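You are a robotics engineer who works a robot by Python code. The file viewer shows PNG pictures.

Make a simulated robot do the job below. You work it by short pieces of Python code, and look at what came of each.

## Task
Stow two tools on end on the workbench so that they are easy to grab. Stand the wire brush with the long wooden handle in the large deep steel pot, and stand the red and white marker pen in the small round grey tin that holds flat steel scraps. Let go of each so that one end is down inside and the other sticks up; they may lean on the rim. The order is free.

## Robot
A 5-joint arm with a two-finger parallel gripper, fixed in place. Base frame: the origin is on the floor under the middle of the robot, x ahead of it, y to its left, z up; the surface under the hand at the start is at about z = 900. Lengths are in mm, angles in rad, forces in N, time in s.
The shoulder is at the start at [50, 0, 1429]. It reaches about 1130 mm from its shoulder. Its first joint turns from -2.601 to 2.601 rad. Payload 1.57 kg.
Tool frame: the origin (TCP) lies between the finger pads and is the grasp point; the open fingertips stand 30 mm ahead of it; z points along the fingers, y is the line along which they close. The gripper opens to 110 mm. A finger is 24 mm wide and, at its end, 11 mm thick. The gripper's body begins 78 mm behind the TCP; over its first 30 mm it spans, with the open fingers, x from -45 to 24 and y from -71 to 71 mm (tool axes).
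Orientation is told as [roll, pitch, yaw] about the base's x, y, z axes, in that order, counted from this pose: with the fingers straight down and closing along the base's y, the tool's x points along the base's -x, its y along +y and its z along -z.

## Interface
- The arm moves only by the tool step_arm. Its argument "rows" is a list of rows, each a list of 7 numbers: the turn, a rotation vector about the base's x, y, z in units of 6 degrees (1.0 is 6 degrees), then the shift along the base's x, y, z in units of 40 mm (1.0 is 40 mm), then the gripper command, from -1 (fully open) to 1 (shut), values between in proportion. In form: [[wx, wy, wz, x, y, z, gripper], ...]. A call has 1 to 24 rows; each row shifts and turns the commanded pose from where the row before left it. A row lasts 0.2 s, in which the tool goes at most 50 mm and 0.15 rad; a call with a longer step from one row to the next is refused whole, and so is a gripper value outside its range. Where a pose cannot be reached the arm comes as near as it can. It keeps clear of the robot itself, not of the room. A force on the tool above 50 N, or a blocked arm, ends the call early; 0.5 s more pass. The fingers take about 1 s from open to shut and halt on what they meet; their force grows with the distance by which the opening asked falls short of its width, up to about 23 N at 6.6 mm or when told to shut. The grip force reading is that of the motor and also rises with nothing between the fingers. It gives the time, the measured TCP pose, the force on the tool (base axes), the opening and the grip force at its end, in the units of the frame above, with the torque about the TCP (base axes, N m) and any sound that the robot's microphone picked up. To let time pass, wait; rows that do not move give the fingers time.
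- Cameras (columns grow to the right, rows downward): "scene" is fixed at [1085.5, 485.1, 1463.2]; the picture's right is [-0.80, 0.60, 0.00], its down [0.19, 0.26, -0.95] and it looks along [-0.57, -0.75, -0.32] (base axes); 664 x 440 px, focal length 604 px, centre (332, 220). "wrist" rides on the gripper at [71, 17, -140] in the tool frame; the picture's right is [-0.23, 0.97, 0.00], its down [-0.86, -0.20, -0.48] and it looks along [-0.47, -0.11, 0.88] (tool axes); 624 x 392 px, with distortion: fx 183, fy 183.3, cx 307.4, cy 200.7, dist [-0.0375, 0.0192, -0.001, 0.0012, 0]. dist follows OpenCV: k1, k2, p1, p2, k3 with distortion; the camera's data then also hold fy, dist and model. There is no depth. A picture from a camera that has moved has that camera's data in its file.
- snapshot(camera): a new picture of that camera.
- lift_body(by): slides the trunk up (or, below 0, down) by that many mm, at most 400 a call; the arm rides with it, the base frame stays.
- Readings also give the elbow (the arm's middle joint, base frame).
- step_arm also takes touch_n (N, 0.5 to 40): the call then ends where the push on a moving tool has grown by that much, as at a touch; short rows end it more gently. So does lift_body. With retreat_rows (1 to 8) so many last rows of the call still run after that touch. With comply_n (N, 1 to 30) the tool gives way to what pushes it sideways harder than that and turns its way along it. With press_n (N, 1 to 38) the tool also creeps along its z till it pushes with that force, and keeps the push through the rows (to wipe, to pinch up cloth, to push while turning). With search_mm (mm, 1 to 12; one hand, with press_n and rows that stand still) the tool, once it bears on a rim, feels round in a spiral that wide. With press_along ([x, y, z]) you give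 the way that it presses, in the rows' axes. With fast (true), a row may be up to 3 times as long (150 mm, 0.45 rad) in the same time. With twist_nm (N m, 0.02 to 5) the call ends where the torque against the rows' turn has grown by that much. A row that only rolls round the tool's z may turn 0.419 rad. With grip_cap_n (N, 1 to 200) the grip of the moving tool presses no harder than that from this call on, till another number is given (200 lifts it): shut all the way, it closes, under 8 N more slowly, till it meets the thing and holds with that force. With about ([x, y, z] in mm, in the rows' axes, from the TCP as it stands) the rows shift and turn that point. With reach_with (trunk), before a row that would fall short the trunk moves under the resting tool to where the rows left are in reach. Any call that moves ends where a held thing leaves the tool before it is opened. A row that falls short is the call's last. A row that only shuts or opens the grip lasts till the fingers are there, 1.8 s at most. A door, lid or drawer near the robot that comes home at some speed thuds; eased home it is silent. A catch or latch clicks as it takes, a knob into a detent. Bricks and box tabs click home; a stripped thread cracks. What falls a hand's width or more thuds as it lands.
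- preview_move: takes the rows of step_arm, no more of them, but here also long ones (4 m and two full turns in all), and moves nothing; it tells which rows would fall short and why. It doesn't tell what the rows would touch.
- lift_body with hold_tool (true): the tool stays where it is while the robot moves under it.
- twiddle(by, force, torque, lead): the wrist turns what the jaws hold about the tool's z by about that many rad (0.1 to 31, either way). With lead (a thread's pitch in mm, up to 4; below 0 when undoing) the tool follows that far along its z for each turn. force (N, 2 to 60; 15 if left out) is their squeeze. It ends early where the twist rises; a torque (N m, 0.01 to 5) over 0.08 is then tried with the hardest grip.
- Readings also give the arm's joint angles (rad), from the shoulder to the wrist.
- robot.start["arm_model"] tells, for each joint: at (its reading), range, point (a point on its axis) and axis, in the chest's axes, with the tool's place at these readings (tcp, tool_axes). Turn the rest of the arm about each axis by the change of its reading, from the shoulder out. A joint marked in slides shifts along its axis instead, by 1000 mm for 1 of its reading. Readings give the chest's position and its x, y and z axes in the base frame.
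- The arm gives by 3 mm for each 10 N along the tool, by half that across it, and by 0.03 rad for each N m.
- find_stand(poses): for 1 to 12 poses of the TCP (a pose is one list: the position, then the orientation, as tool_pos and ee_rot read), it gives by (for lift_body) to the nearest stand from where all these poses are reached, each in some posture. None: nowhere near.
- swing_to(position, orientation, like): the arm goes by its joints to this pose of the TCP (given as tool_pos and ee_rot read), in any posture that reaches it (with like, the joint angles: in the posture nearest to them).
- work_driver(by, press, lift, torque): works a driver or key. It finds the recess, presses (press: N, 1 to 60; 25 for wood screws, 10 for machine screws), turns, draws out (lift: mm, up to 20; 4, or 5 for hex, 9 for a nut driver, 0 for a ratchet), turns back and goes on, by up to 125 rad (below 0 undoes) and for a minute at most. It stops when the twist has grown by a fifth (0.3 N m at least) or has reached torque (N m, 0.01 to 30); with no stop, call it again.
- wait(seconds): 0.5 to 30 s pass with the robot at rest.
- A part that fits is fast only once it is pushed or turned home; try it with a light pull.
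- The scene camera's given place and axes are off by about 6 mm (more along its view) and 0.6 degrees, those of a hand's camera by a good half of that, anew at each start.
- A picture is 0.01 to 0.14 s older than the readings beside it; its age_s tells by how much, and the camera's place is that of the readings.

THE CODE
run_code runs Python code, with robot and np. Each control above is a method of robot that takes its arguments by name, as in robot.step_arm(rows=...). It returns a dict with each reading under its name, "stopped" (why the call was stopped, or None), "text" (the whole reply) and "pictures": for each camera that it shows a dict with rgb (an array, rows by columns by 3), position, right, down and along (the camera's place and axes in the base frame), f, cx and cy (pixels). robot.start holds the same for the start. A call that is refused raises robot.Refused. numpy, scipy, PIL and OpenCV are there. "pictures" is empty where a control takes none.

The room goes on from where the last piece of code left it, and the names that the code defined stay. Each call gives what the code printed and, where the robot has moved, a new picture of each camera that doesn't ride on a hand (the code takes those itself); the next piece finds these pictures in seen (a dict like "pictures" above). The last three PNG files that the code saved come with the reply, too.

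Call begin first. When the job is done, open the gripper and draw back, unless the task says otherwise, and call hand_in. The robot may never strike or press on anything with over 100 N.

Request:
begin()

```text
The code runs in /workdir/runs/start0.
time: 0.0
tool_pos: [723.8, -377.4, 1190.2]
ee_rot: [0.0, 0.0, 0.0]
contact_force: [0.0, -0.5, -0.2]
torque: [0.01, 0.02, -0.04]
finger_gap: 110.1
gripper_force: 0.2
joint angles: [0.51, 0.0, 0.0, 0.253, 0.0, -1.571, -0.51]
elbow: [636.0, -328.8, 1427.9]
trunk travel left (down, up): [-924.0, 46.0]
chest position: [0.4, 0.1, 1429.2]
chest axes: [[1.0, 0.0, 0.0001], [0.0, 1.0, 0.0], [-0.0001, 0.0, 1.0]]
at 0 s; pictures: scene
```

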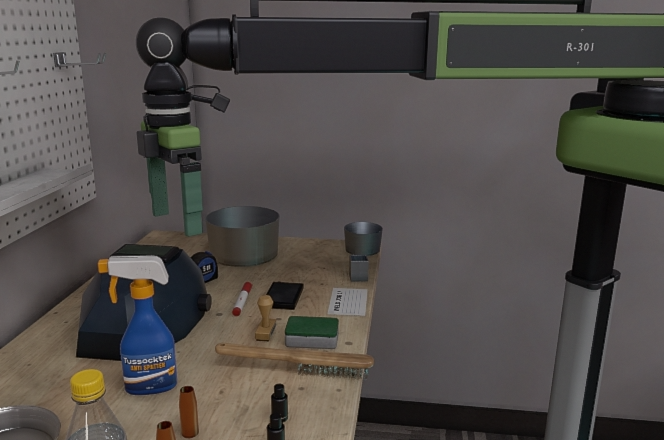

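```python
from PIL import Image
import cv2, json
s=robot.start
for k,v in s.items():
    if k not in('pictures','text'): print(k,v)
print({k:{a:b for a,b in v.items() if a!='rgb'} for k,v in s['pictures'].items()})
def save(img,name,sc=2):
    Image.fromarray(img).resize((int(img.shape[1]*sc),int(img.shape[0]*sc)),Image.LANCZOS).save(name)
w=robot.snapshot(camera='wrist')
print(w['text'])
print({k:{a:b for a,b in v.items() if a!='rgb'} for k,v in w['pictures'].items()})
save(w['pictures']['wrist']['rgb'],'w.png',2)
save(s['pictures']['scene']['rgb'],'s.png',2.5)
```

```text
stopped None
time 0.0
tool_pos [723.8, -377.4, 1190.2]
ee_rot [0.0, 0.0, 0.0]
contact_force [0.0, -0.5, -0.2]
torque [0.01, 0.02, -0.04]
finger_gap 110.1
gripper_force 0.2
joint angles [0.51, 0.0, 0.0, 0.253, 0.0, -1.571, -0.51]
elbow [636.0, -328.8, 1427.9]
trunk travel left (down, up) [-924.0, 46.0]
chest position [0.4, 0.1, 1429.2]
chest axes [[1.0, 0.0, 0.0001], [0.0, 1.0, 0.0], [-0.0001, 0.0, 1.0]]
arm_model {'at': [0.50999, 0.0, 0.0, 0.25255, 0.0, -1.5708, -0.50999], 'range': [[-2.56563, 2.56563], [0.0, 0.0], [0.0, 0.0], [0.0, 0.38397], [-2.86234, 2.86234], [-2.00713, 2.00713], [-3.00197, 3.00197]], 'point': [[50.1, 0.0, -109.9], [50.1, 0.0, 0.1], [399.2, -195.3, 0.1], [637.0, -328.3, 0.1], [637.0, -328.3, 0.1], [724.3, -377.1, 0.1], [724.3, -377.1, -64.9]], 'axis': [[-0.0001, 0.0, -1.0], [0.0, 0.0, 0.0], [0.0, 0.0, 0.0], [0.8727, -0.4882, -0.0001], [0.8727, -0.4882, -0.0001], [-0.4882, -0.8727, 0.0001], [-0.0001, 0.0, -1.0]], 'slides': [False, False, False, True, False, False, False], 'tcp': [724.2, -377.1, -237.9], 'tool_axes': [[-1.0, 0.0, 0.0001], [0.0, 1.0, 0.0], [-0.0001, 0.0, -1.0]]}
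{'scene': {'position': array([1085.5,  485.1, 1463.2]), 'right': array([-0.7966,  0.6045,  0.    ]), 'down': array([ 0.1935,  0.255 , -0.9474]), 'along': array([-0.5727, -0.7547, -0.3201]), 'f': 604.4, 'cx': 332.0, 'cy': 220.0, 'age_s': 0.058}, 'wrist': {'position': array([ 651.4, -361. , 1331.7]), 'right': array([ 2.272e-01,  9.739e-01, -6.000e-04]), 'down': array([ 0.8556, -0.1993,  0.4778]), 'along': array([ 0.4652, -0.109 , -0.8785]), 'f': 183.0, 'cx': 307.4, 'cy': 200.7, 'fy': 183.3, 'dist': array([-0.0375,  0.0192, -0.001 ,  0.0012,  0.    ]), 'model': 'radial', 'age_s': 0.038}}
taken
{'wrist': {'position': array([ 651.4, -361. , 1331.7]), 'right': array([ 2.272e-01,  9.739e-01, -6.000e-04]), 'down': array([ 0.8556, -0.1993,  0.4778]), 'along': array([ 0.4652, -0.109 , -0.8785]), 'f': 183.0, 'cx': 307.4, 'cy': 200.7, 'fy': 183.3, 'dist': array([-0.0375,  0.0192, -0.001 ,  0.0012,  0.    ]), 'model': 'radial', 'age_s': 0.038}}
at 0 s; pictures: w.png, s.png
```

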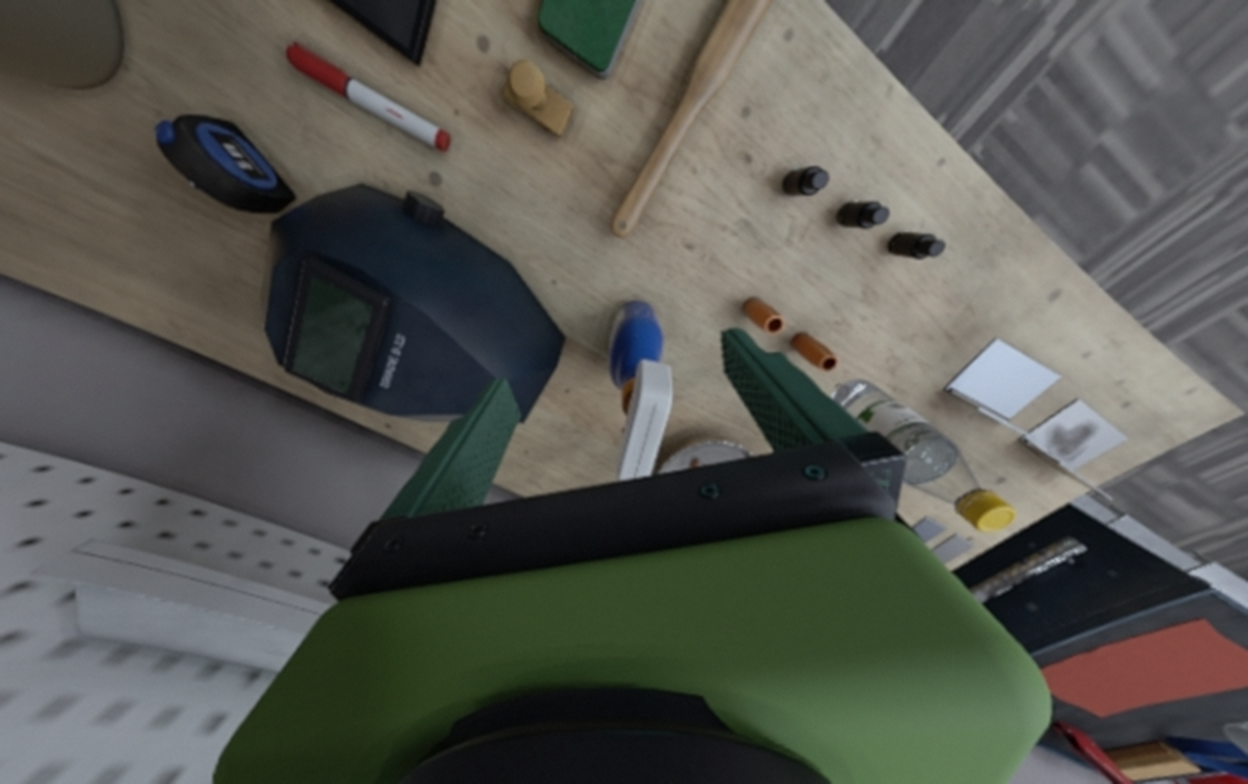

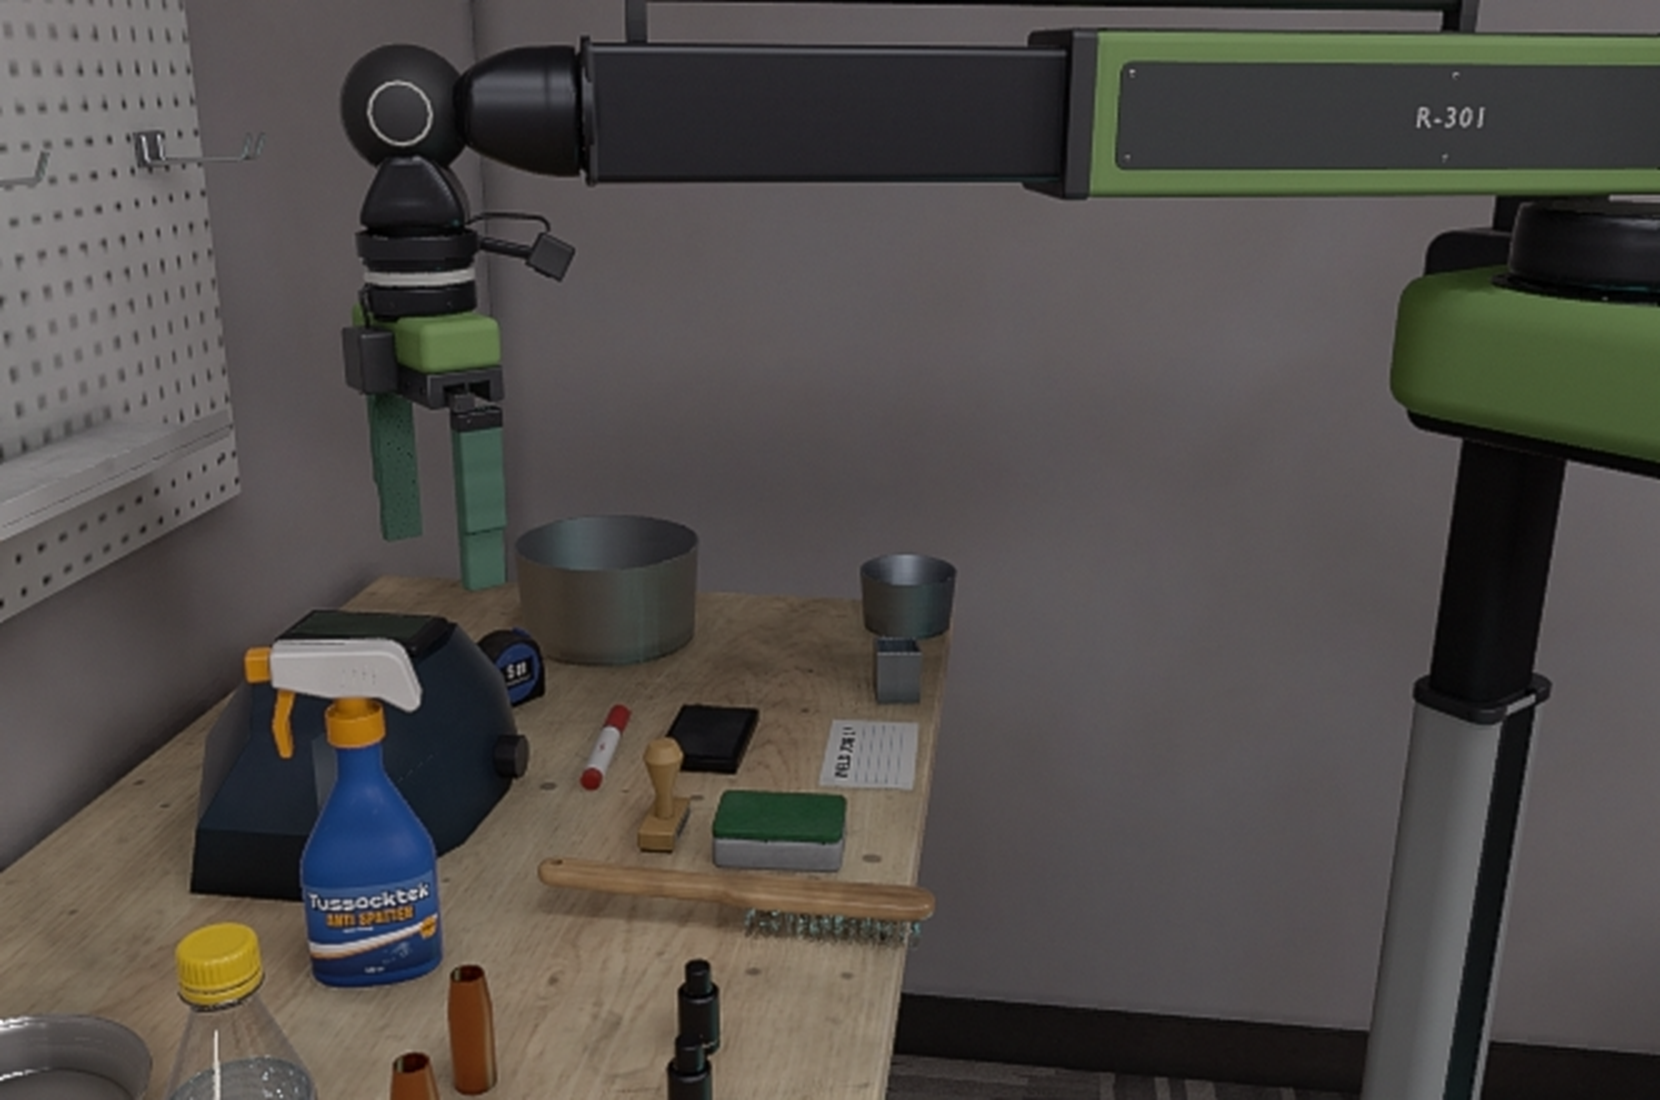

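```python
from scipy.spatial.transform import Rotation as Rot
np.set_printoptions(precision=1,suppress=True)
def ray(c,u,v):
    if 'dist' in c:
        K=np.array([[c['f'],0,c['cx']],[0,c['fy'],c['cy']],[0,0,1]])
        p=cv2.undistortPointsIter(np.array([[[u,v]]],float),K,np.array(c['dist']),None,None,(3,100,1e-9))[0,0]
    else: p=[(u-c['cx'])/c['f'],(v-c['cy'])/c['f']]
    d=c['right']*p[0]+c['down']*p[1]+c['along']
    return d/np.linalg.norm(d)
def onz(c,u,v,z):
    d=ray(c,u,v); return c['position']+d*(z-c['position'][2])/d[2]
def proj(c,P):
    P=np.atleast_2d(P)-c['position']
    X=np.stack([P@c['right'],P@c['down'],P@c['along']],1)
    if 'dist' in c:
        K=np.array([[c['f'],0,c['cx']],[0,c['fy'],c['cy']],[0,0,1]])
        return cv2.projectPoints(X,np.zeros(3),np.zeros(3),K,np.array(c['dist']))[0][:,0]
    return np.stack([c['cx']+c['f']*X[:,0]/X[:,2],c['cy']+c['f']*X[:,1]/X[:,2]],1)
def tri(obs):
    A=np.zeros((3,3));b=np.zeros(3)
    for c,u,v in obs:
        d=ray(c,u,v);M=np.eye(3)-np.outer(d,d);A+=M;b+=M@c['position']
    P=np.linalg.solve(A,b)
    return P,[np.round(proj(c,P)[0]-[u,v],1) for c,u,v in obs]
S0=s['pictures']['scene'];W0=w['pictures']['wrist']
def sp(u,v,k=2.5): return ((u+.5)/k-.5,(v+.5)/k-.5)
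for n,a,b in [('mk cap',(620,712),(294,52)),('mk end',(592,780),(444,141)),('brush handle end',(545,870),(622,228)),('stamp top',(663,745),(526,76)),('copper1',(467,970),(775,324)),('bottle cap',(218,940),(992,515)),('black1',(698,965),(820,178))]:
    print(n,tri([(S0,*sp(*a)),(W0,*sp(*b,2))]))
for n,a,z in [('pot bottom front',(608,662),900),('tin bottom front',(906,637),900),('sq',(898,702),900),('brush head',(930,903),935),('table edge',(890,1090),900),('table corner',(952,600),900),('table corner2',(383,577),900)]:
    print(n,onz(S0,*sp(*a),z))
r=robot.preview_move(rows=[[0,0,0,-3,-3,0,-1],[0,0,0,0,0,-1,-1],[0,0,0,0,0,-1,-1],[0,0,0,0,0,-2,-1]]);print(r['text'])
```

```text
mk cap (array([ 473.7, -623.8,  887.1]), [array([ 3.7, -0.8]), array([1.7, 6.4])])
mk end (array([ 561.9, -519.4,  887.8]), [array([ 3. , -0.4]), array([0. , 3.6])])
brush handle end (array([ 680.8, -362.9,  919.5]), [array([ 4.4, -0.2]), array([-0.9,  3.8])])
stamp top (array([ 554.9, -412.4,  960.3]), [array([ 3.7, -1. ]), array([-0.2,  5.9])])
copper1 (array([ 800.1, -226.4,  960.9]), [array([3.2, 0.2]), array([-0.8,  2.1])])
bottle cap (array([ 956.9,  -99.8, 1106.8]), [array([3.8, 1.4]), array([-0.6,  2.3])])
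black1 (array([ 677. , -176. ,  942.8]), [array([ 3.2, -0.8]), array([-1.4,  3. ])])
pot bottom front [ 448.4 -706.8  900. ]
tin bottom front [ 180.4 -583.6  900. ]
sq [ 286.3 -468.1  900. ]
brush head [ 519.3 -155.   935. ]
table edge [627.8 -62.5 900. ]
table corner [  74.1 -634.8  900. ]
table corner2 [  527.8 -1070.2   900. ]
would fall short: row 2, 3, 4 (row 2: the arm can't take that pose from this posture; short by 41.0 mm and 0.0 rad; no clear posture reaches the last pose from here; with reach_with the robot looks for a place from which the rows are in reach)
at 0 s; pictures: scene
```

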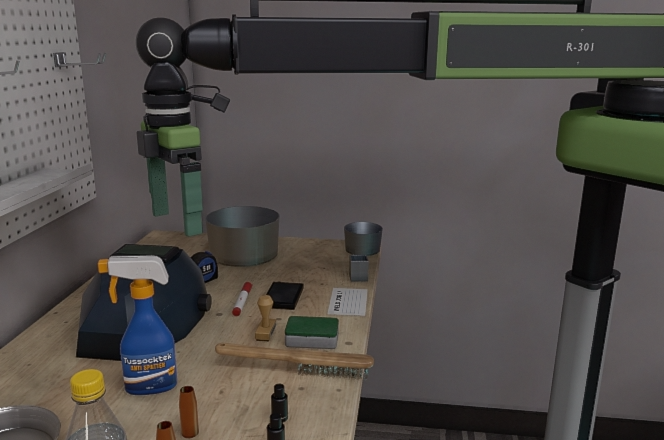

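```python
R0=np.diag([-1.,1,-1])
st={'r':robot.start}
def Rm(rpy): return Rot.from_euler('xyz',rpy).as_matrix()@R0
def rpy(R): return Rot.from_matrix(R@R0.T).as_euler('xyz')
def cur():
    r=st['r']; return np.array(r['tool_pos'],float),Rm(r['ee_rot'])
def show(r):
    print('t',r['time'],'pos',r['tool_pos'],'rot',r['ee_rot'],'F',r['contact_force'],'T',r['torque'],'gap',r['finger_gap'],'gf',r['gripper_force'],'stop',r['stopped'],'J',r['joint angles'],'trunk',r['trunk travel left (down, up)'], {k:r[k] for k in r if 'sound' in k})
G={'g':-1.}
def mkrows(p,R=None,step=35,astep=0.11,g=None,n=None):
    p0,Rc=cur()
    if R is None:R=Rc
    dp=np.array(p,float)-p0; rv=Rot.from_matrix(R@Rc.T).as_rotvec()
    if n is None: n=int(max(1,np.ceil(np.linalg.norm(dp)/step),np.ceil(np.linalg.norm(rv)/astep)))
    g=G['g'] if g is None else g
    return [list(rv/n/np.radians(6))+list(dp/n/40)+[g]]*n
def do(rows,**k):
    for i in range(0,len(rows),24):
        r=robot.step_arm(rows=[[float(x) for x in q] for q in rows[i:i+24]],**k); st['r']=r
        if r['stopped']: break
    show(r); return r
def go(p,R=None,step=35,astep=0.11,**k): return do(mkrows(p,R,step,astep),**k)
def lift(by,**k):
    r=robot.lift_body(by=float(by),**k); st['r']=r; show(r); return r
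def yawR(deg): return Rm([0,0,np.radians(deg)])
V={}
def snap(name,cam='wrist',sc=2):
    c=robot.snapshot(camera=cam)['pictures'][cam]; c=dict(c); c['pose']=cur(); V[name]=c; save(c['rgb'],name+'.png',sc); return c
V['w0']=dict(W0);V['w0']['pose']=cur()
r=go([520,-400,1190],yawR(-40));print(r['text']);snap('w1')
r=go([380,-650,1190],yawR(-63));snap('w2')
r=go([190,-680,1190],yawR(-78));snap('w3')
```

```text
t 1.9 pos [519.2, -399.4, 1190.8] rot [0.001, 0.001, -0.692] F [-0.4, 0.1, -0.5] T [-0.02, 0.0, -0.01] gap 110.1 gf 0.1 stop None J [0.705, 0.0, 0.0, 0.096, 0.002, -1.571, -0.012] trunk [-924.0, 46.0] {}
time: 1.9
tool_pos: [519.2, -399.4, 1190.8]
ee_rot: [0.001, 0.001, -0.692]
contact_force: [-0.4, 0.1, -0.5]
torque: [-0.02, 0.0, -0.01]
finger_gap: 110.1
gripper_force: 0.1
joint angles: [0.705, 0.0, 0.0, 0.096, 0.002, -1.571, -0.012]
elbow: [443.5, -334.4, 1426.2]
joints allow a turn about the tool's z of: [2.967, -2.967]
trunk travel left (down, up): [-924.0, 46.0]
chest position: [0.3, 0.2, 1429.2]
chest axes: [[1.0, 0.0, 0.0001], [0.0, 1.0, -0.0001], [-0.0001, 0.0001, 1.0]]
t 4.4 pos [381.3, -649.7, 1191.4] rot [-0.003, -0.002, -1.1] F [0.5, -0.8, 0.3] T [0.02, 0.0, -0.01] gap 110.1 gf 0.2 stop None J [1.098, 0.0, 0.0, 0.209, -0.003, -1.569, 0.005] trunk [-924.0, 46.0] {}
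t 6.3 pos [188.3, -679.4, 1190.5] rot [0.004, 0.0, -1.363] F [0.6, -0.8, 0.6] T [0.01, 0.01, 0.02] gap 110.1 gf 0.1 stop None J [1.372, 0.0, 0.0, 0.175, 0.005, -1.571, -0.009] trunk [-924.0, 46.0] {}
at 6 s; pictures: scene, w1.png, w2.png, w3.png
```

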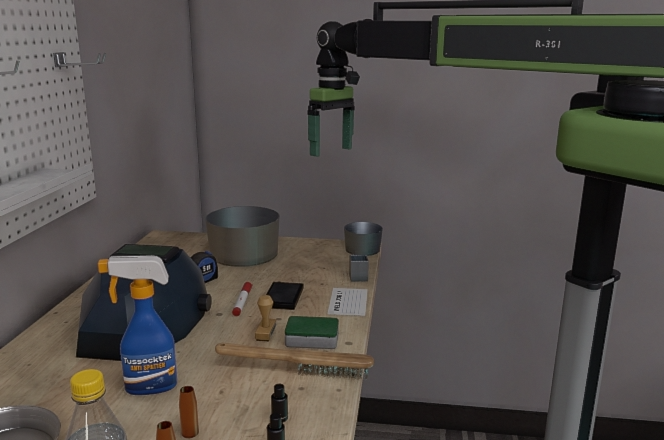

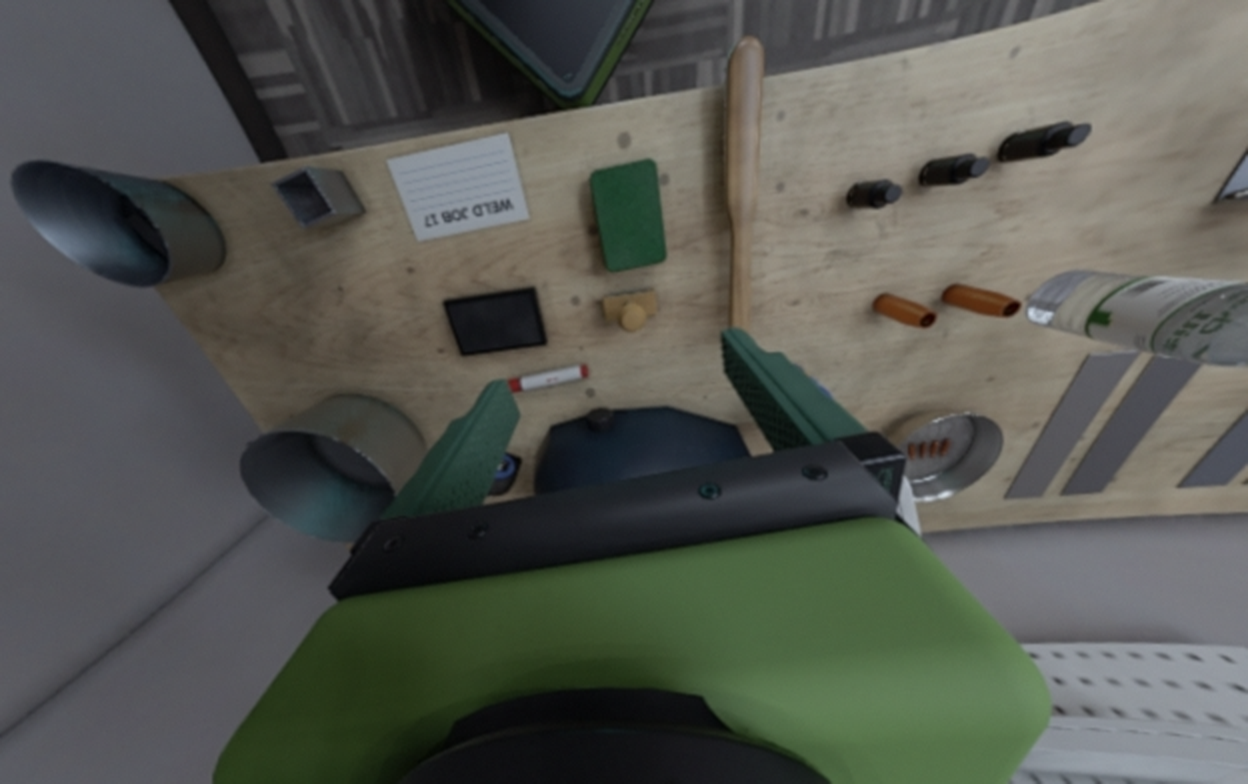

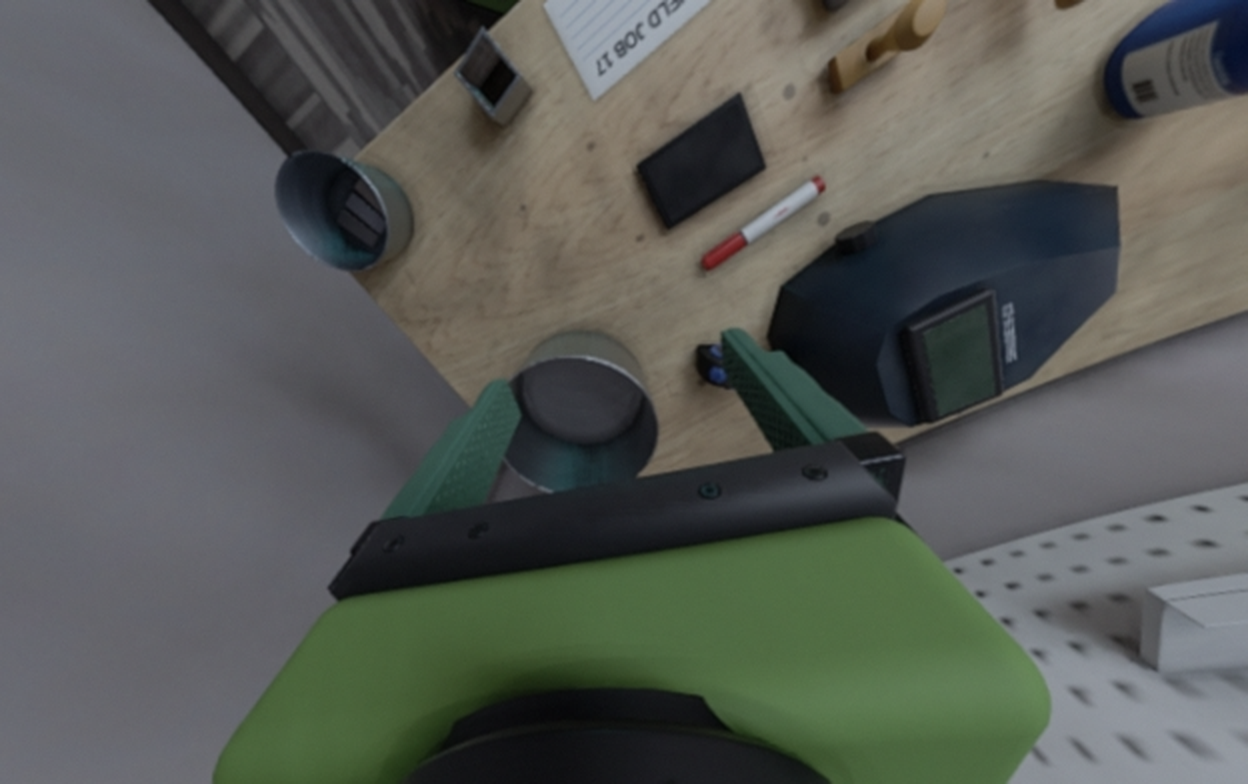

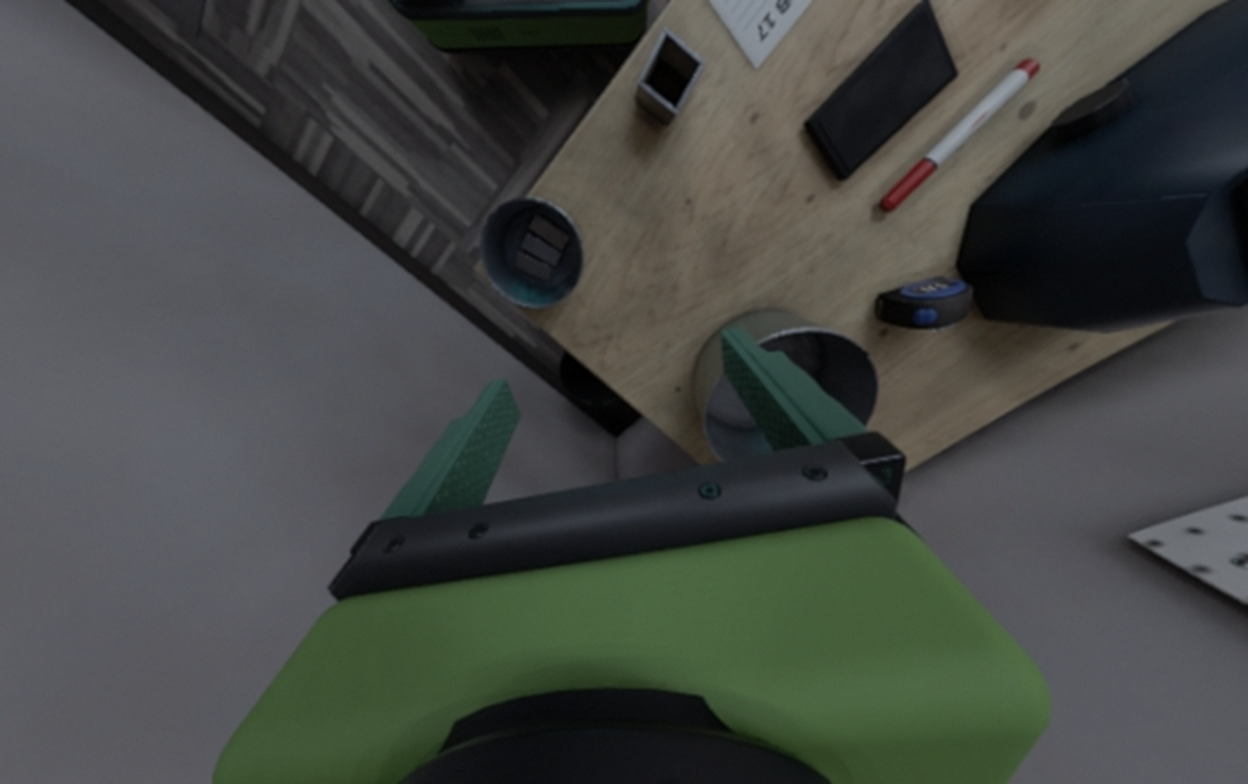

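```python
from scipy.optimize import least_squares
V['s0']=dict(S0)
def P2(u,v): return sp(u,v,2)
obs={
'kA':[('w0',P2(435,178)),('w2',P2(823,218)),('w3',P2(1027,109)),('s0',sp(548,786)),('w1',P2(590,391))],
'kB':[('w0',P2(483,43)),('w1',P2(575,301)),('w2',P2(789,92))],
'kC':[('w1',P2(410,270)),('w2',P2(590,146)),('w3',P2(753,118))],
'kD':[('w2',P2(640,238)),('w3',P2(810,199))],
'card1':[('w1',P2(419,241)),('w2',P2(594,99)),('w3',P2(757,67)),('s0',sp(833,720))],
'card2':[('w1',P2(529,219)),('s0',sp(820,785))],
'card3':[('w1',P2(509,133)),('s0',sp(914,789))],
'card4':[('w1',P2(387,160)),('s0',sp(918,723)),('w2',P2(544,4))],
'kE':[('w1',P2(624,139)),('s0',sp(872,858))],
'kF':[('w1',P2(780,116)),('s0',sp(847,975)),('w0',P2(789,35))],
'kG':[('w1',P2(780,187)),('s0',sp(753,971)),('w0',P2(745,111))],
'stamp':[('w0',P2(526,76)),('w1',P2(633,317)),('s0',sp(663,750))],
'copper1':[('w0',P2(775,324)),('w1',P2(927,319)),('s0',sp(467,972))],
'copper2':[('w0',P2(828,362)),('w1',P2(1011,308)),('s0',sp(412,1061))],
'mcap':[('w0',P2(294,53)),('w2',P2(708,263)),('w3',P2(887,204)),('s0',sp(620,712))],
'mend':[('w0',P2(444,141)),('w2',P2(819,184)),('w3',P2(1030,66)),('w1',P2(585,371)),('s0',sp(592,780))],
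'bcap':[('w0',P2(995,516)),('s0',sp(218,936))],
}
flat=[k for k in obs if k[0]=='k' or k.startswith('card')]
def corr(c,x):
    c=dict(c)
    A=np.stack([c['right'],c['down'],c['along']],1)
    U,_,Vt=np.linalg.svd(A);A=U@Vt
    q=x[:6] if 'dist' in c else x[6:12]
    c['position']=c['position']+A@q[3:]
    A=A@Rot.from_rotvec(q[:3]).as_matrix()
    c['right'],c['down'],c['along']=A.T
    return c
def BA():
    names=list(obs)
    x0=np.concatenate([np.zeros(12),[900]]+[tri([(V[a],*b) for a,b in obs[n]])[0] for n in names])
    def f(x):
        r=[x[:3]/0.005,x[3:6]/2.5,x[6:9]/0.008,x[9:12]/6]
        C={k:corr(V[k],x) for k in set(a for n in names for a,b in obs[n])}
        for i,n in enumerate(names):
            P=x[13+3*i:16+3*i]
            for a,b in obs[n]: r.append((proj(C[a],P)[0]-b)/0.6)
            if n in flat: r.append([(P[2]-x[12])/0.5])
        return np.concatenate(r)
    o=least_squares(f,x0,loss='soft_l1',x_scale='jac')
    x=o.x
    print('wrist',np.degrees(x[:3]).round(2).tolist(),x[3:6],'scene',np.degrees(x[6:9]).round(2).tolist(),x[9:12],'table',x[12])
    for i,n in enumerate(names):
        P=x[13+3*i:16+3*i]
        print(n,P,[(a,(proj(corr(V[a],x),P)[0]-b).round(1).tolist()) for a,b in obs[n]])
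    return x[:13]
X=BA()
def C(n): return corr(V[n],X)
```

```text
wrist [0.07, -0.02, 0.19] [-2.  -3.1 -2. ] scene [0.58, 0.53, 0.47] [ 2.4  0.9 22.9] table 898.3867332205268
kA [ 579.9 -536.1  898.4] [('w0', [-0.1, -0.2]), ('w2', [0.0, 0.1]), ('w3', [0.1, -0.1]), ('s0', [0.3, 0.6]), ('w1', [-0.0, 0.9])]
kB [ 496.4 -447.8  898.4] [('w0', [-0.1, 0.1]), ('w1', [0.0, -0.0]), ('w2', [-0.0, -0.1])]
kC [ 324.5 -532.3  898.3] [('w1', [-0.7, 0.1]), ('w2', [-0.0, -0.0]), ('w3', [0.4, -0.1])]
kD [ 394.4 -602.2  898.4] [('w2', [-0.2, 0.2]), ('w3', [0.2, -0.2])]
card1 [ 321.5 -495.5  898.5] [('w1', [-0.1, -0.4]), ('w2', [0.4, 0.2]), ('w3', [-0.1, 0.1]), ('s0', [0.1, 0.1])]
card2 [ 407.5 -404.7  898.4] [('w1', [-0.1, -0.5]), ('s0', [-0.6, 0.0])]
card3 [ 353.1 -351.7  898.4] [('w1', [-0.2, -0.3]), ('s0', [-0.5, 0.2])]
card4 [ 266.1 -444.   898.5] [('w1', [0.1, -0.3]), ('s0', [0.4, 0.1]), ('w2', [0.2, 0.4])]
kE [ 446.5 -288.6  898.3] [('w1', [0.2, 0.1]), ('s0', [0.2, -0.3])]
kF [ 554.1 -183.5  898.3] [('w1', [0.3, -0.4]), ('s0', [-0.2, -0.1]), ('w0', [-0.4, -0.1])]
kG [ 598.9 -223.7  898.5] [('w1', [-0.2, -0.3]), ('s0', [-0.1, 0.1]), ('w0', [-0.0, 0.1])]
stamp [ 547.  -408.7  970. ] [('w0', [0.1, 0.6]), ('w1', [-0.4, -0.1]), ('s0', [0.5, -0.3])]
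copper1 [ 786.7 -229.9  972.1] [('w0', [-0.2, -0.4]), ('w1', [0.3, 0.1]), ('s0', [-0.1, 0.0])]
copper2 [ 842.6 -174.4  972. ] [('w0', [0.4, -0.2]), ('w1', [-0.2, 0.1]), ('s0', [-0.1, -0.0])]
mcap [ 470.5 -608.6  908.9] [('w0', [0.1, 0.3]), ('w2', [-1.3, 0.1]), ('w3', [0.2, -0.2]), ('s0', [0.2, -0.2])]
mend [ 555.7 -509.3  908.7] [('w0', [0.1, -0.3]), ('w2', [0.3, -0.3]), ('w3', [-0.2, 0.2]), ('w1', [0.5, -0.0]), ('s0', [-0.4, -0.3])]
bcap [ 939.7 -108.8 1115.5] [('w0', [-0.1, 0.5]), ('s0', [0.2, 0.1])]
at 6 s; pictures: none, as the robot has not moved
```

```python
from PIL import ImageDraw
def crop(n,box,k,name=None,pts=None,gain=1.0,grid=10):
    x0,y0,x1,y1=box
    a=np.clip(V[n]['rgb'][y0:y1,x0:x1].astype(float)*gain,0,255).astype(np.uint8)
    im=Image.fromarray(a).resize(((x1-x0)*k,(y1-y0)*k),Image.BICUBIC)
    d=ImageDraw.Draw(im)
    for x in range((x0//grid+1)*grid,x1,grid):
        u=(x-x0+.5)*k; d.line([u,0,u,6],fill='yellow'); d.text((u+2,6),str(x),fill='yellow')
    for y in range((y0//grid+1)*grid,y1,grid):
        v=(y-y0+.5)*k; d.line([0,v,6,v],fill='yellow'); d.text((8,v-5),str(y),fill='yellow')
    if pts is not None:
        for u,v in proj(C(n),pts):
            u=(u-x0+.5)*k;v=(v-y0+.5)*k; d.ellipse([u-1.5,v-1.5,u+1.5,v+1.5],fill='red')
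    if name: im.save(name)
    return im
def circ(x,y,z,r,n=36):
    t=np.linspace(0,2*np.pi,n,endpoint=False); return np.stack([x+r*np.cos(t),y+r*np.sin(t),z+0*t],1)
def fitcirc(o,x0,zfix=None):
    def f(x):
        z=x[2] if zfix is None else zfix
        r=[]
        for n,pts in o:
            c=C(n); q=proj(c,circ(x[0],x[1],z,x[3],1440))
            for p in pts:
                P=onz(c,*p,z); sg=np.sign(np.hypot(P[0]-x[0],P[1]-x[1])-x[3])
                r.append(sg*np.min(np.linalg.norm(q-np.array(p),axis=1)))
        return np.array(r)
    o_=least_squares(f,x0,diff_step=None,x_scale=1,method='trf',jac=lambda x:np.stack([(f(x+e*0.5)-f(x-e*0.5)) for e in np.eye(4)],1))
    print(o_.x,np.round(o_.fun,1)); return o_.x
potrim=fitcirc([('s0',[sp(516,545),sp(698,541),sp(608,516),sp(608,569)]),('w2',[P2(657,432),P2(575,357),P2(535,366),P2(630,379),P2(548,491),P2(640,473)]),('w3',[P2(878,385),P2(810,328),P2(704,425),P2(855,343)]),('w1',[P2(240,467),P2(295,431),P2(330,539),P2(370,465)])],[400,-770,1010,95])
tinrim=fitcirc([('s0',[sp(860,572),sp(956,572),sp(908,555),sp(908,588)]),('w2',[P2(275,190),P2(310,152),P2(388,232),P2(350,271),P2(358,172)]),('w3',[P2(481,245),P2(583,258),P2(530,198),P2(535,307)]),('w1',[P2(12,182),P2(36,161),P2(168,258),P2(140,286)])],[150,-620,980,55])
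potb=fitcirc([('s0',[sp(608,662),sp(694,632),sp(550,655),sp(660,656)]),('w2',[P2(590,331),P2(640,366),P2(545,342)]),('w3',[P2(696,380),P2(765,309),P2(715,333)]),('w1',[P2(355,394),P2(425,440)])],[400,-770,899,90],899)
tinb=fitcirc([('s0',[sp(906,638),sp(950,624),sp(866,626)]),('w2',[P2(413,215),P2(395,182),P2(400,252)]),('w1',[P2(224,250),P2(205,210)])],[150,-620,899,45],899)
potb[2]=tinb[2]=899
pts=np.vstack([circ(*potrim),circ(*tinrim),circ(*potb),circ(*tinb)])
crop('s0',(190,190,400,300),6,'a.png',pts,1.3)
crop('w3',(225,85,315,165),10,'b.png',pts,2.2)
crop('w2',(120,60,350,260),5,'c.png',pts,1.5)
```

```text
[ 369.8 -801.8  997.4   89.6] [-0.6  0.9 -0.1 -0.5  0.3 -0.  -1.2 -0.5  0.5  0.9  0.5  0.8  0.8 -0.
 -0.6  0.2 -1.5 -0.9]
[ 106.5 -645.4  954.3   49.2] [ 0.6  0.1 -0.4  1.3  0.6 -0.2 -0.   0.1 -0.3 -0.5  0.7  0.6 -0.1  0.1
 -0.3 -1.  -0.3]
[ 370.1 -797.5  929.9   80.9] [-1.4  0.6 -1.2 -0.4  0.   0.4 -0.6  0.  -0.3 -0.1  0.4  1.3]
[ 108.6 -643.3  905.2   44.7] [ 0.9  0.   0.5 -0.  -0.5 -0.1 -0.1  0.3]
at 6 s; pictures: a.png, b.png, c.png
```

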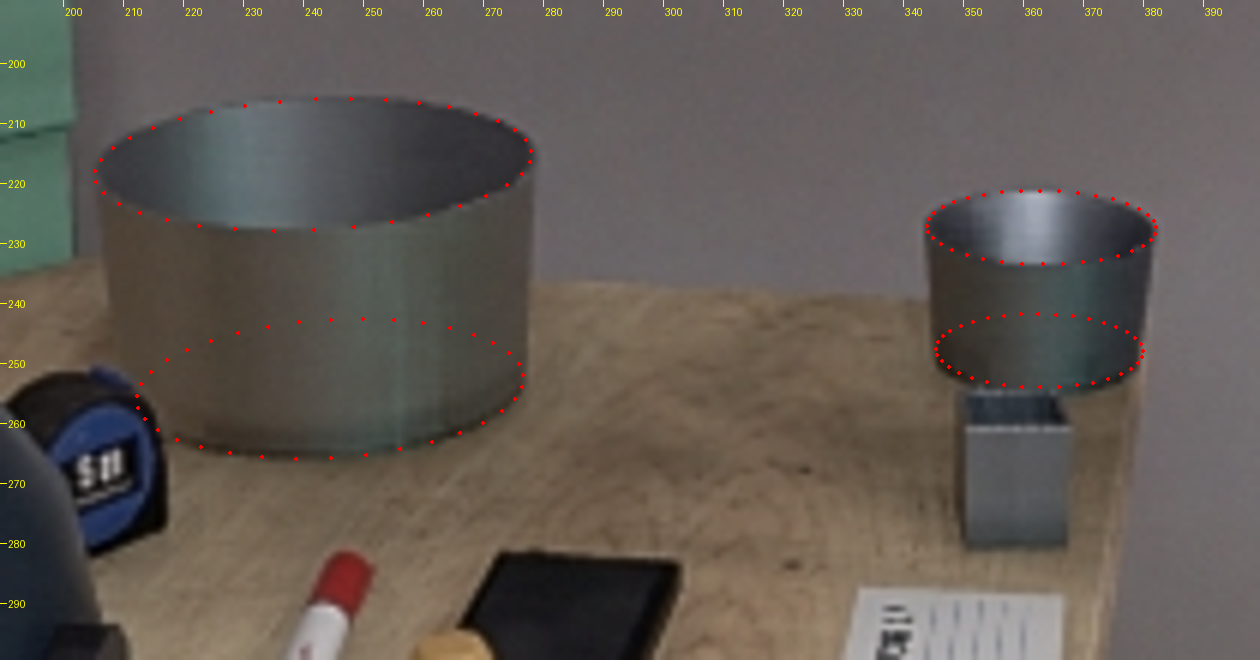

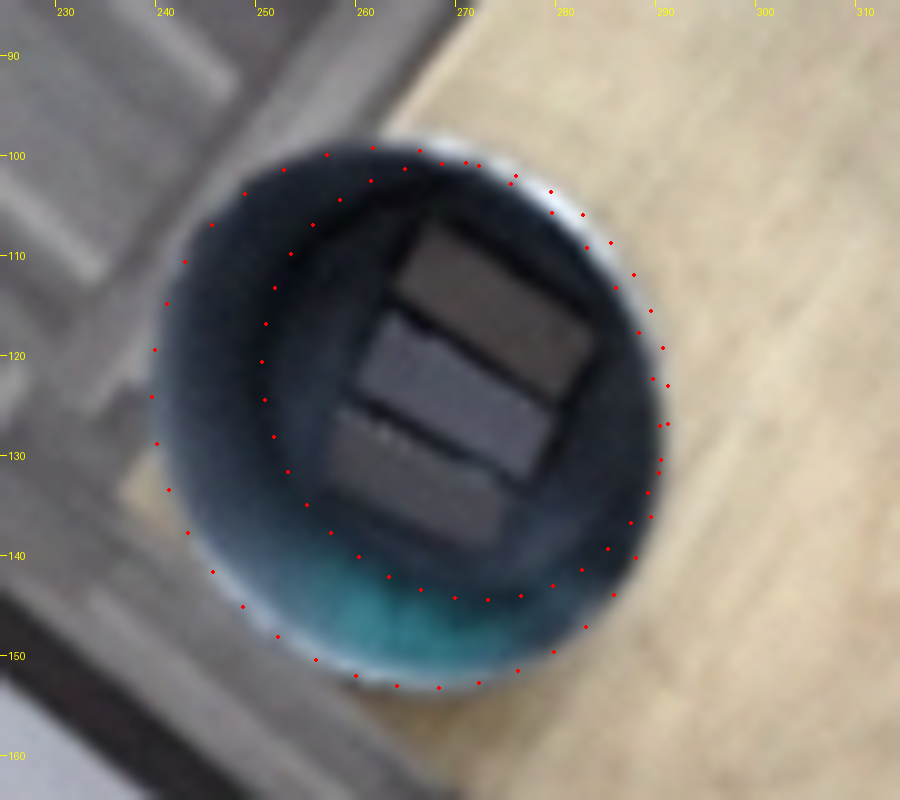

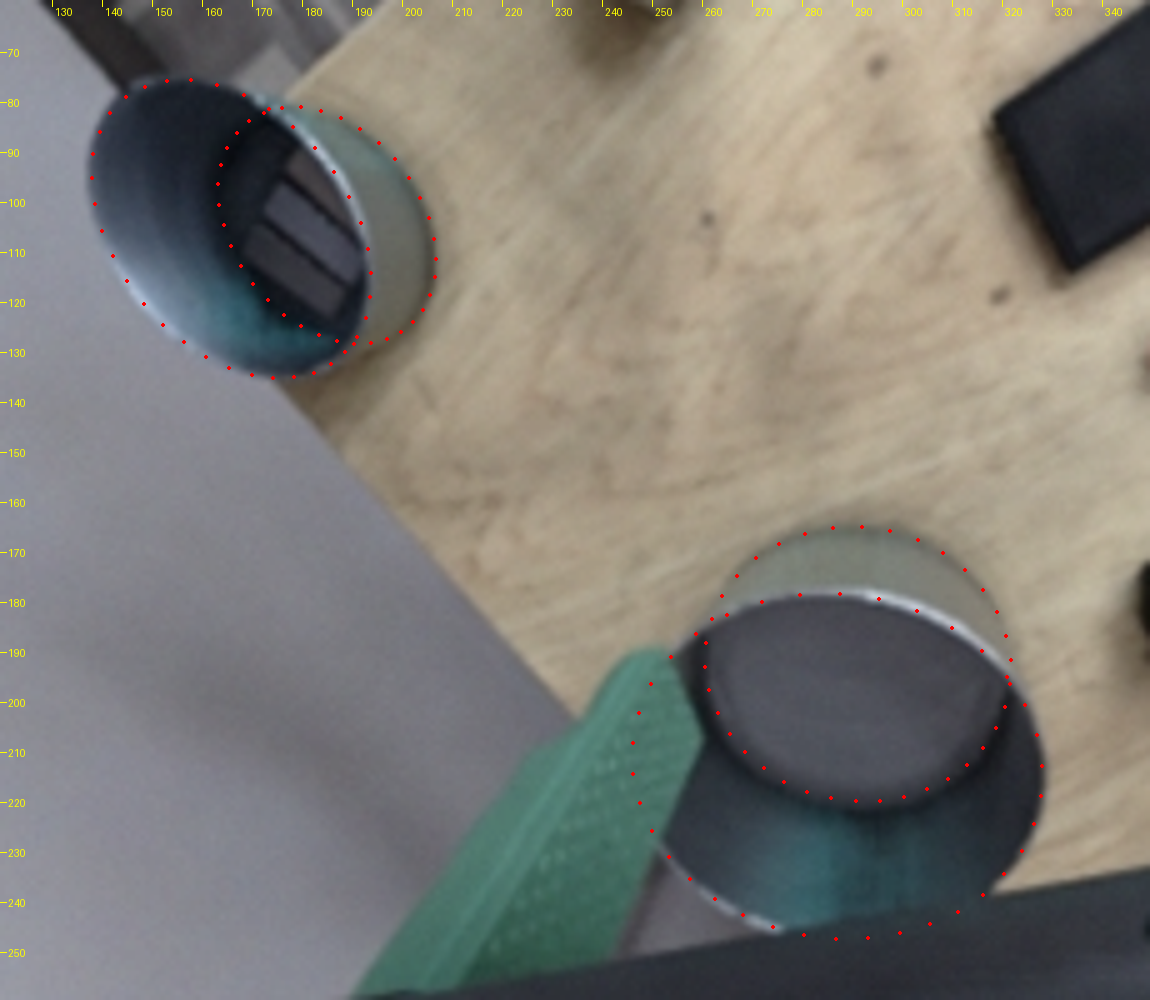

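```python
c=C('w3')
for n,p in [('skirt a',(130,28)),('skirt b',(400,250)),('skirt c',(540,358)),('skirt d',(620,425))]: print(n,onz(c,*P2(*p),0))
for n,p in [('end edge',(545,333)),('end edge',(700,462)),('front edge',(530,192)),('front edge',(665,8)),('back',(910,470)),('back',(1170,325))]: print(n,onz(c,*P2(*p),899))
print('pegboard corner',tri([(C('w3'),*P2(1128,537)),(C('s0'),*sp(241,494))]))
print('knob',tri([(C('w0'),*P2(425,208)),(C('s0'),*sp(516,756)),(C('w2'),*P2(855,235)),(C('w1'),*P2(599,418))]))
print('brush head tip',tri([(C('s0'),*sp(934,903)),(C('w1'),*P2(750,38))]))
print('brush handle tip',tri([(C('s0'),*sp(539,872)),(C('w0'),*P2(619,236))]))
print('spray top',tri([(C('s0'),*sp(410,648)),(C('w0'),*P2(655,365))]))
crop('s0',(200,310,390,390),7,'a.png',None,1.3)
r=go([135,-690,1190],yawR(-83))
lift(-130)
snap('w4')
crop('w4',(230,60,390,200),7,'b.png',np.vstack([circ(*tinrim),circ(*tinb)]),2.0)
```

```text
skirt a [-1060.1  -186.7     0. ]
skirt b [-544.4 -715.1    0. ]
skirt c [ -112.2 -1121.9     0. ]
skirt d [  192.8 -1437.1     0. ]
end edge [ 100.2 -739.7  899. ]
end edge [ 306.5 -942.7  899. ]
front edge [ 101.7 -588.9  899. ]
front edge [ 236.  -455.2  899. ]
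back [ 631.  -969.7  899. ]
back [ 851.2 -753.5  899. ]
pegboard corner (array([ 684. , -906.2, 1079.7]), [array([0., 0.]), array([0., 0.])])
knob (array([ 603.5, -544.7,  929.3]), [array([-0.6, -1.4]), array([-0.7,  0.3]), array([ 0., -0.]), array([0.4, 0.2])])
brush head tip (array([ 488.4, -175.8,  929.3]), [array([-0.6,  0.1]), array([-0. , -0.8])])
brush handle tip (array([ 675.2, -364.6,  933.7]), [array([-0.1,  0. ]), array([ 0. , -0.1])])
spray top (array([ 746.4, -360.1, 1113.9]), [array([2.9, 0.8]), array([-0.9,  3.3])])
t 7.2 pos [135.4, -689.8, 1190.5] rot [-0.001, 0.003, -1.452] F [0.3, 0.5, 0.3] T [-0.02, 0.01, -0.01] gap 110.1 gf 0.0 stop None J [1.449, 0.0, 0.0, 0.176, -0.002, -1.573, 0.005] trunk [-924.0, 46.0] {}
t 9.2 pos [135.7, -690.3, 1061.2] rot [-0.002, 0.001, -1.452] F [0.7, 0.3, 1.5] T [-0.01, 0.01, 0.01] gap 110.1 gf 0.0 stop None J [1.447, 0.0, 0.0, 0.176, -0.003, -1.571, 0.005] trunk [-794.0, 176.0] {}
at 9 s; pictures: scene, a.png, w4.png, b.png
```

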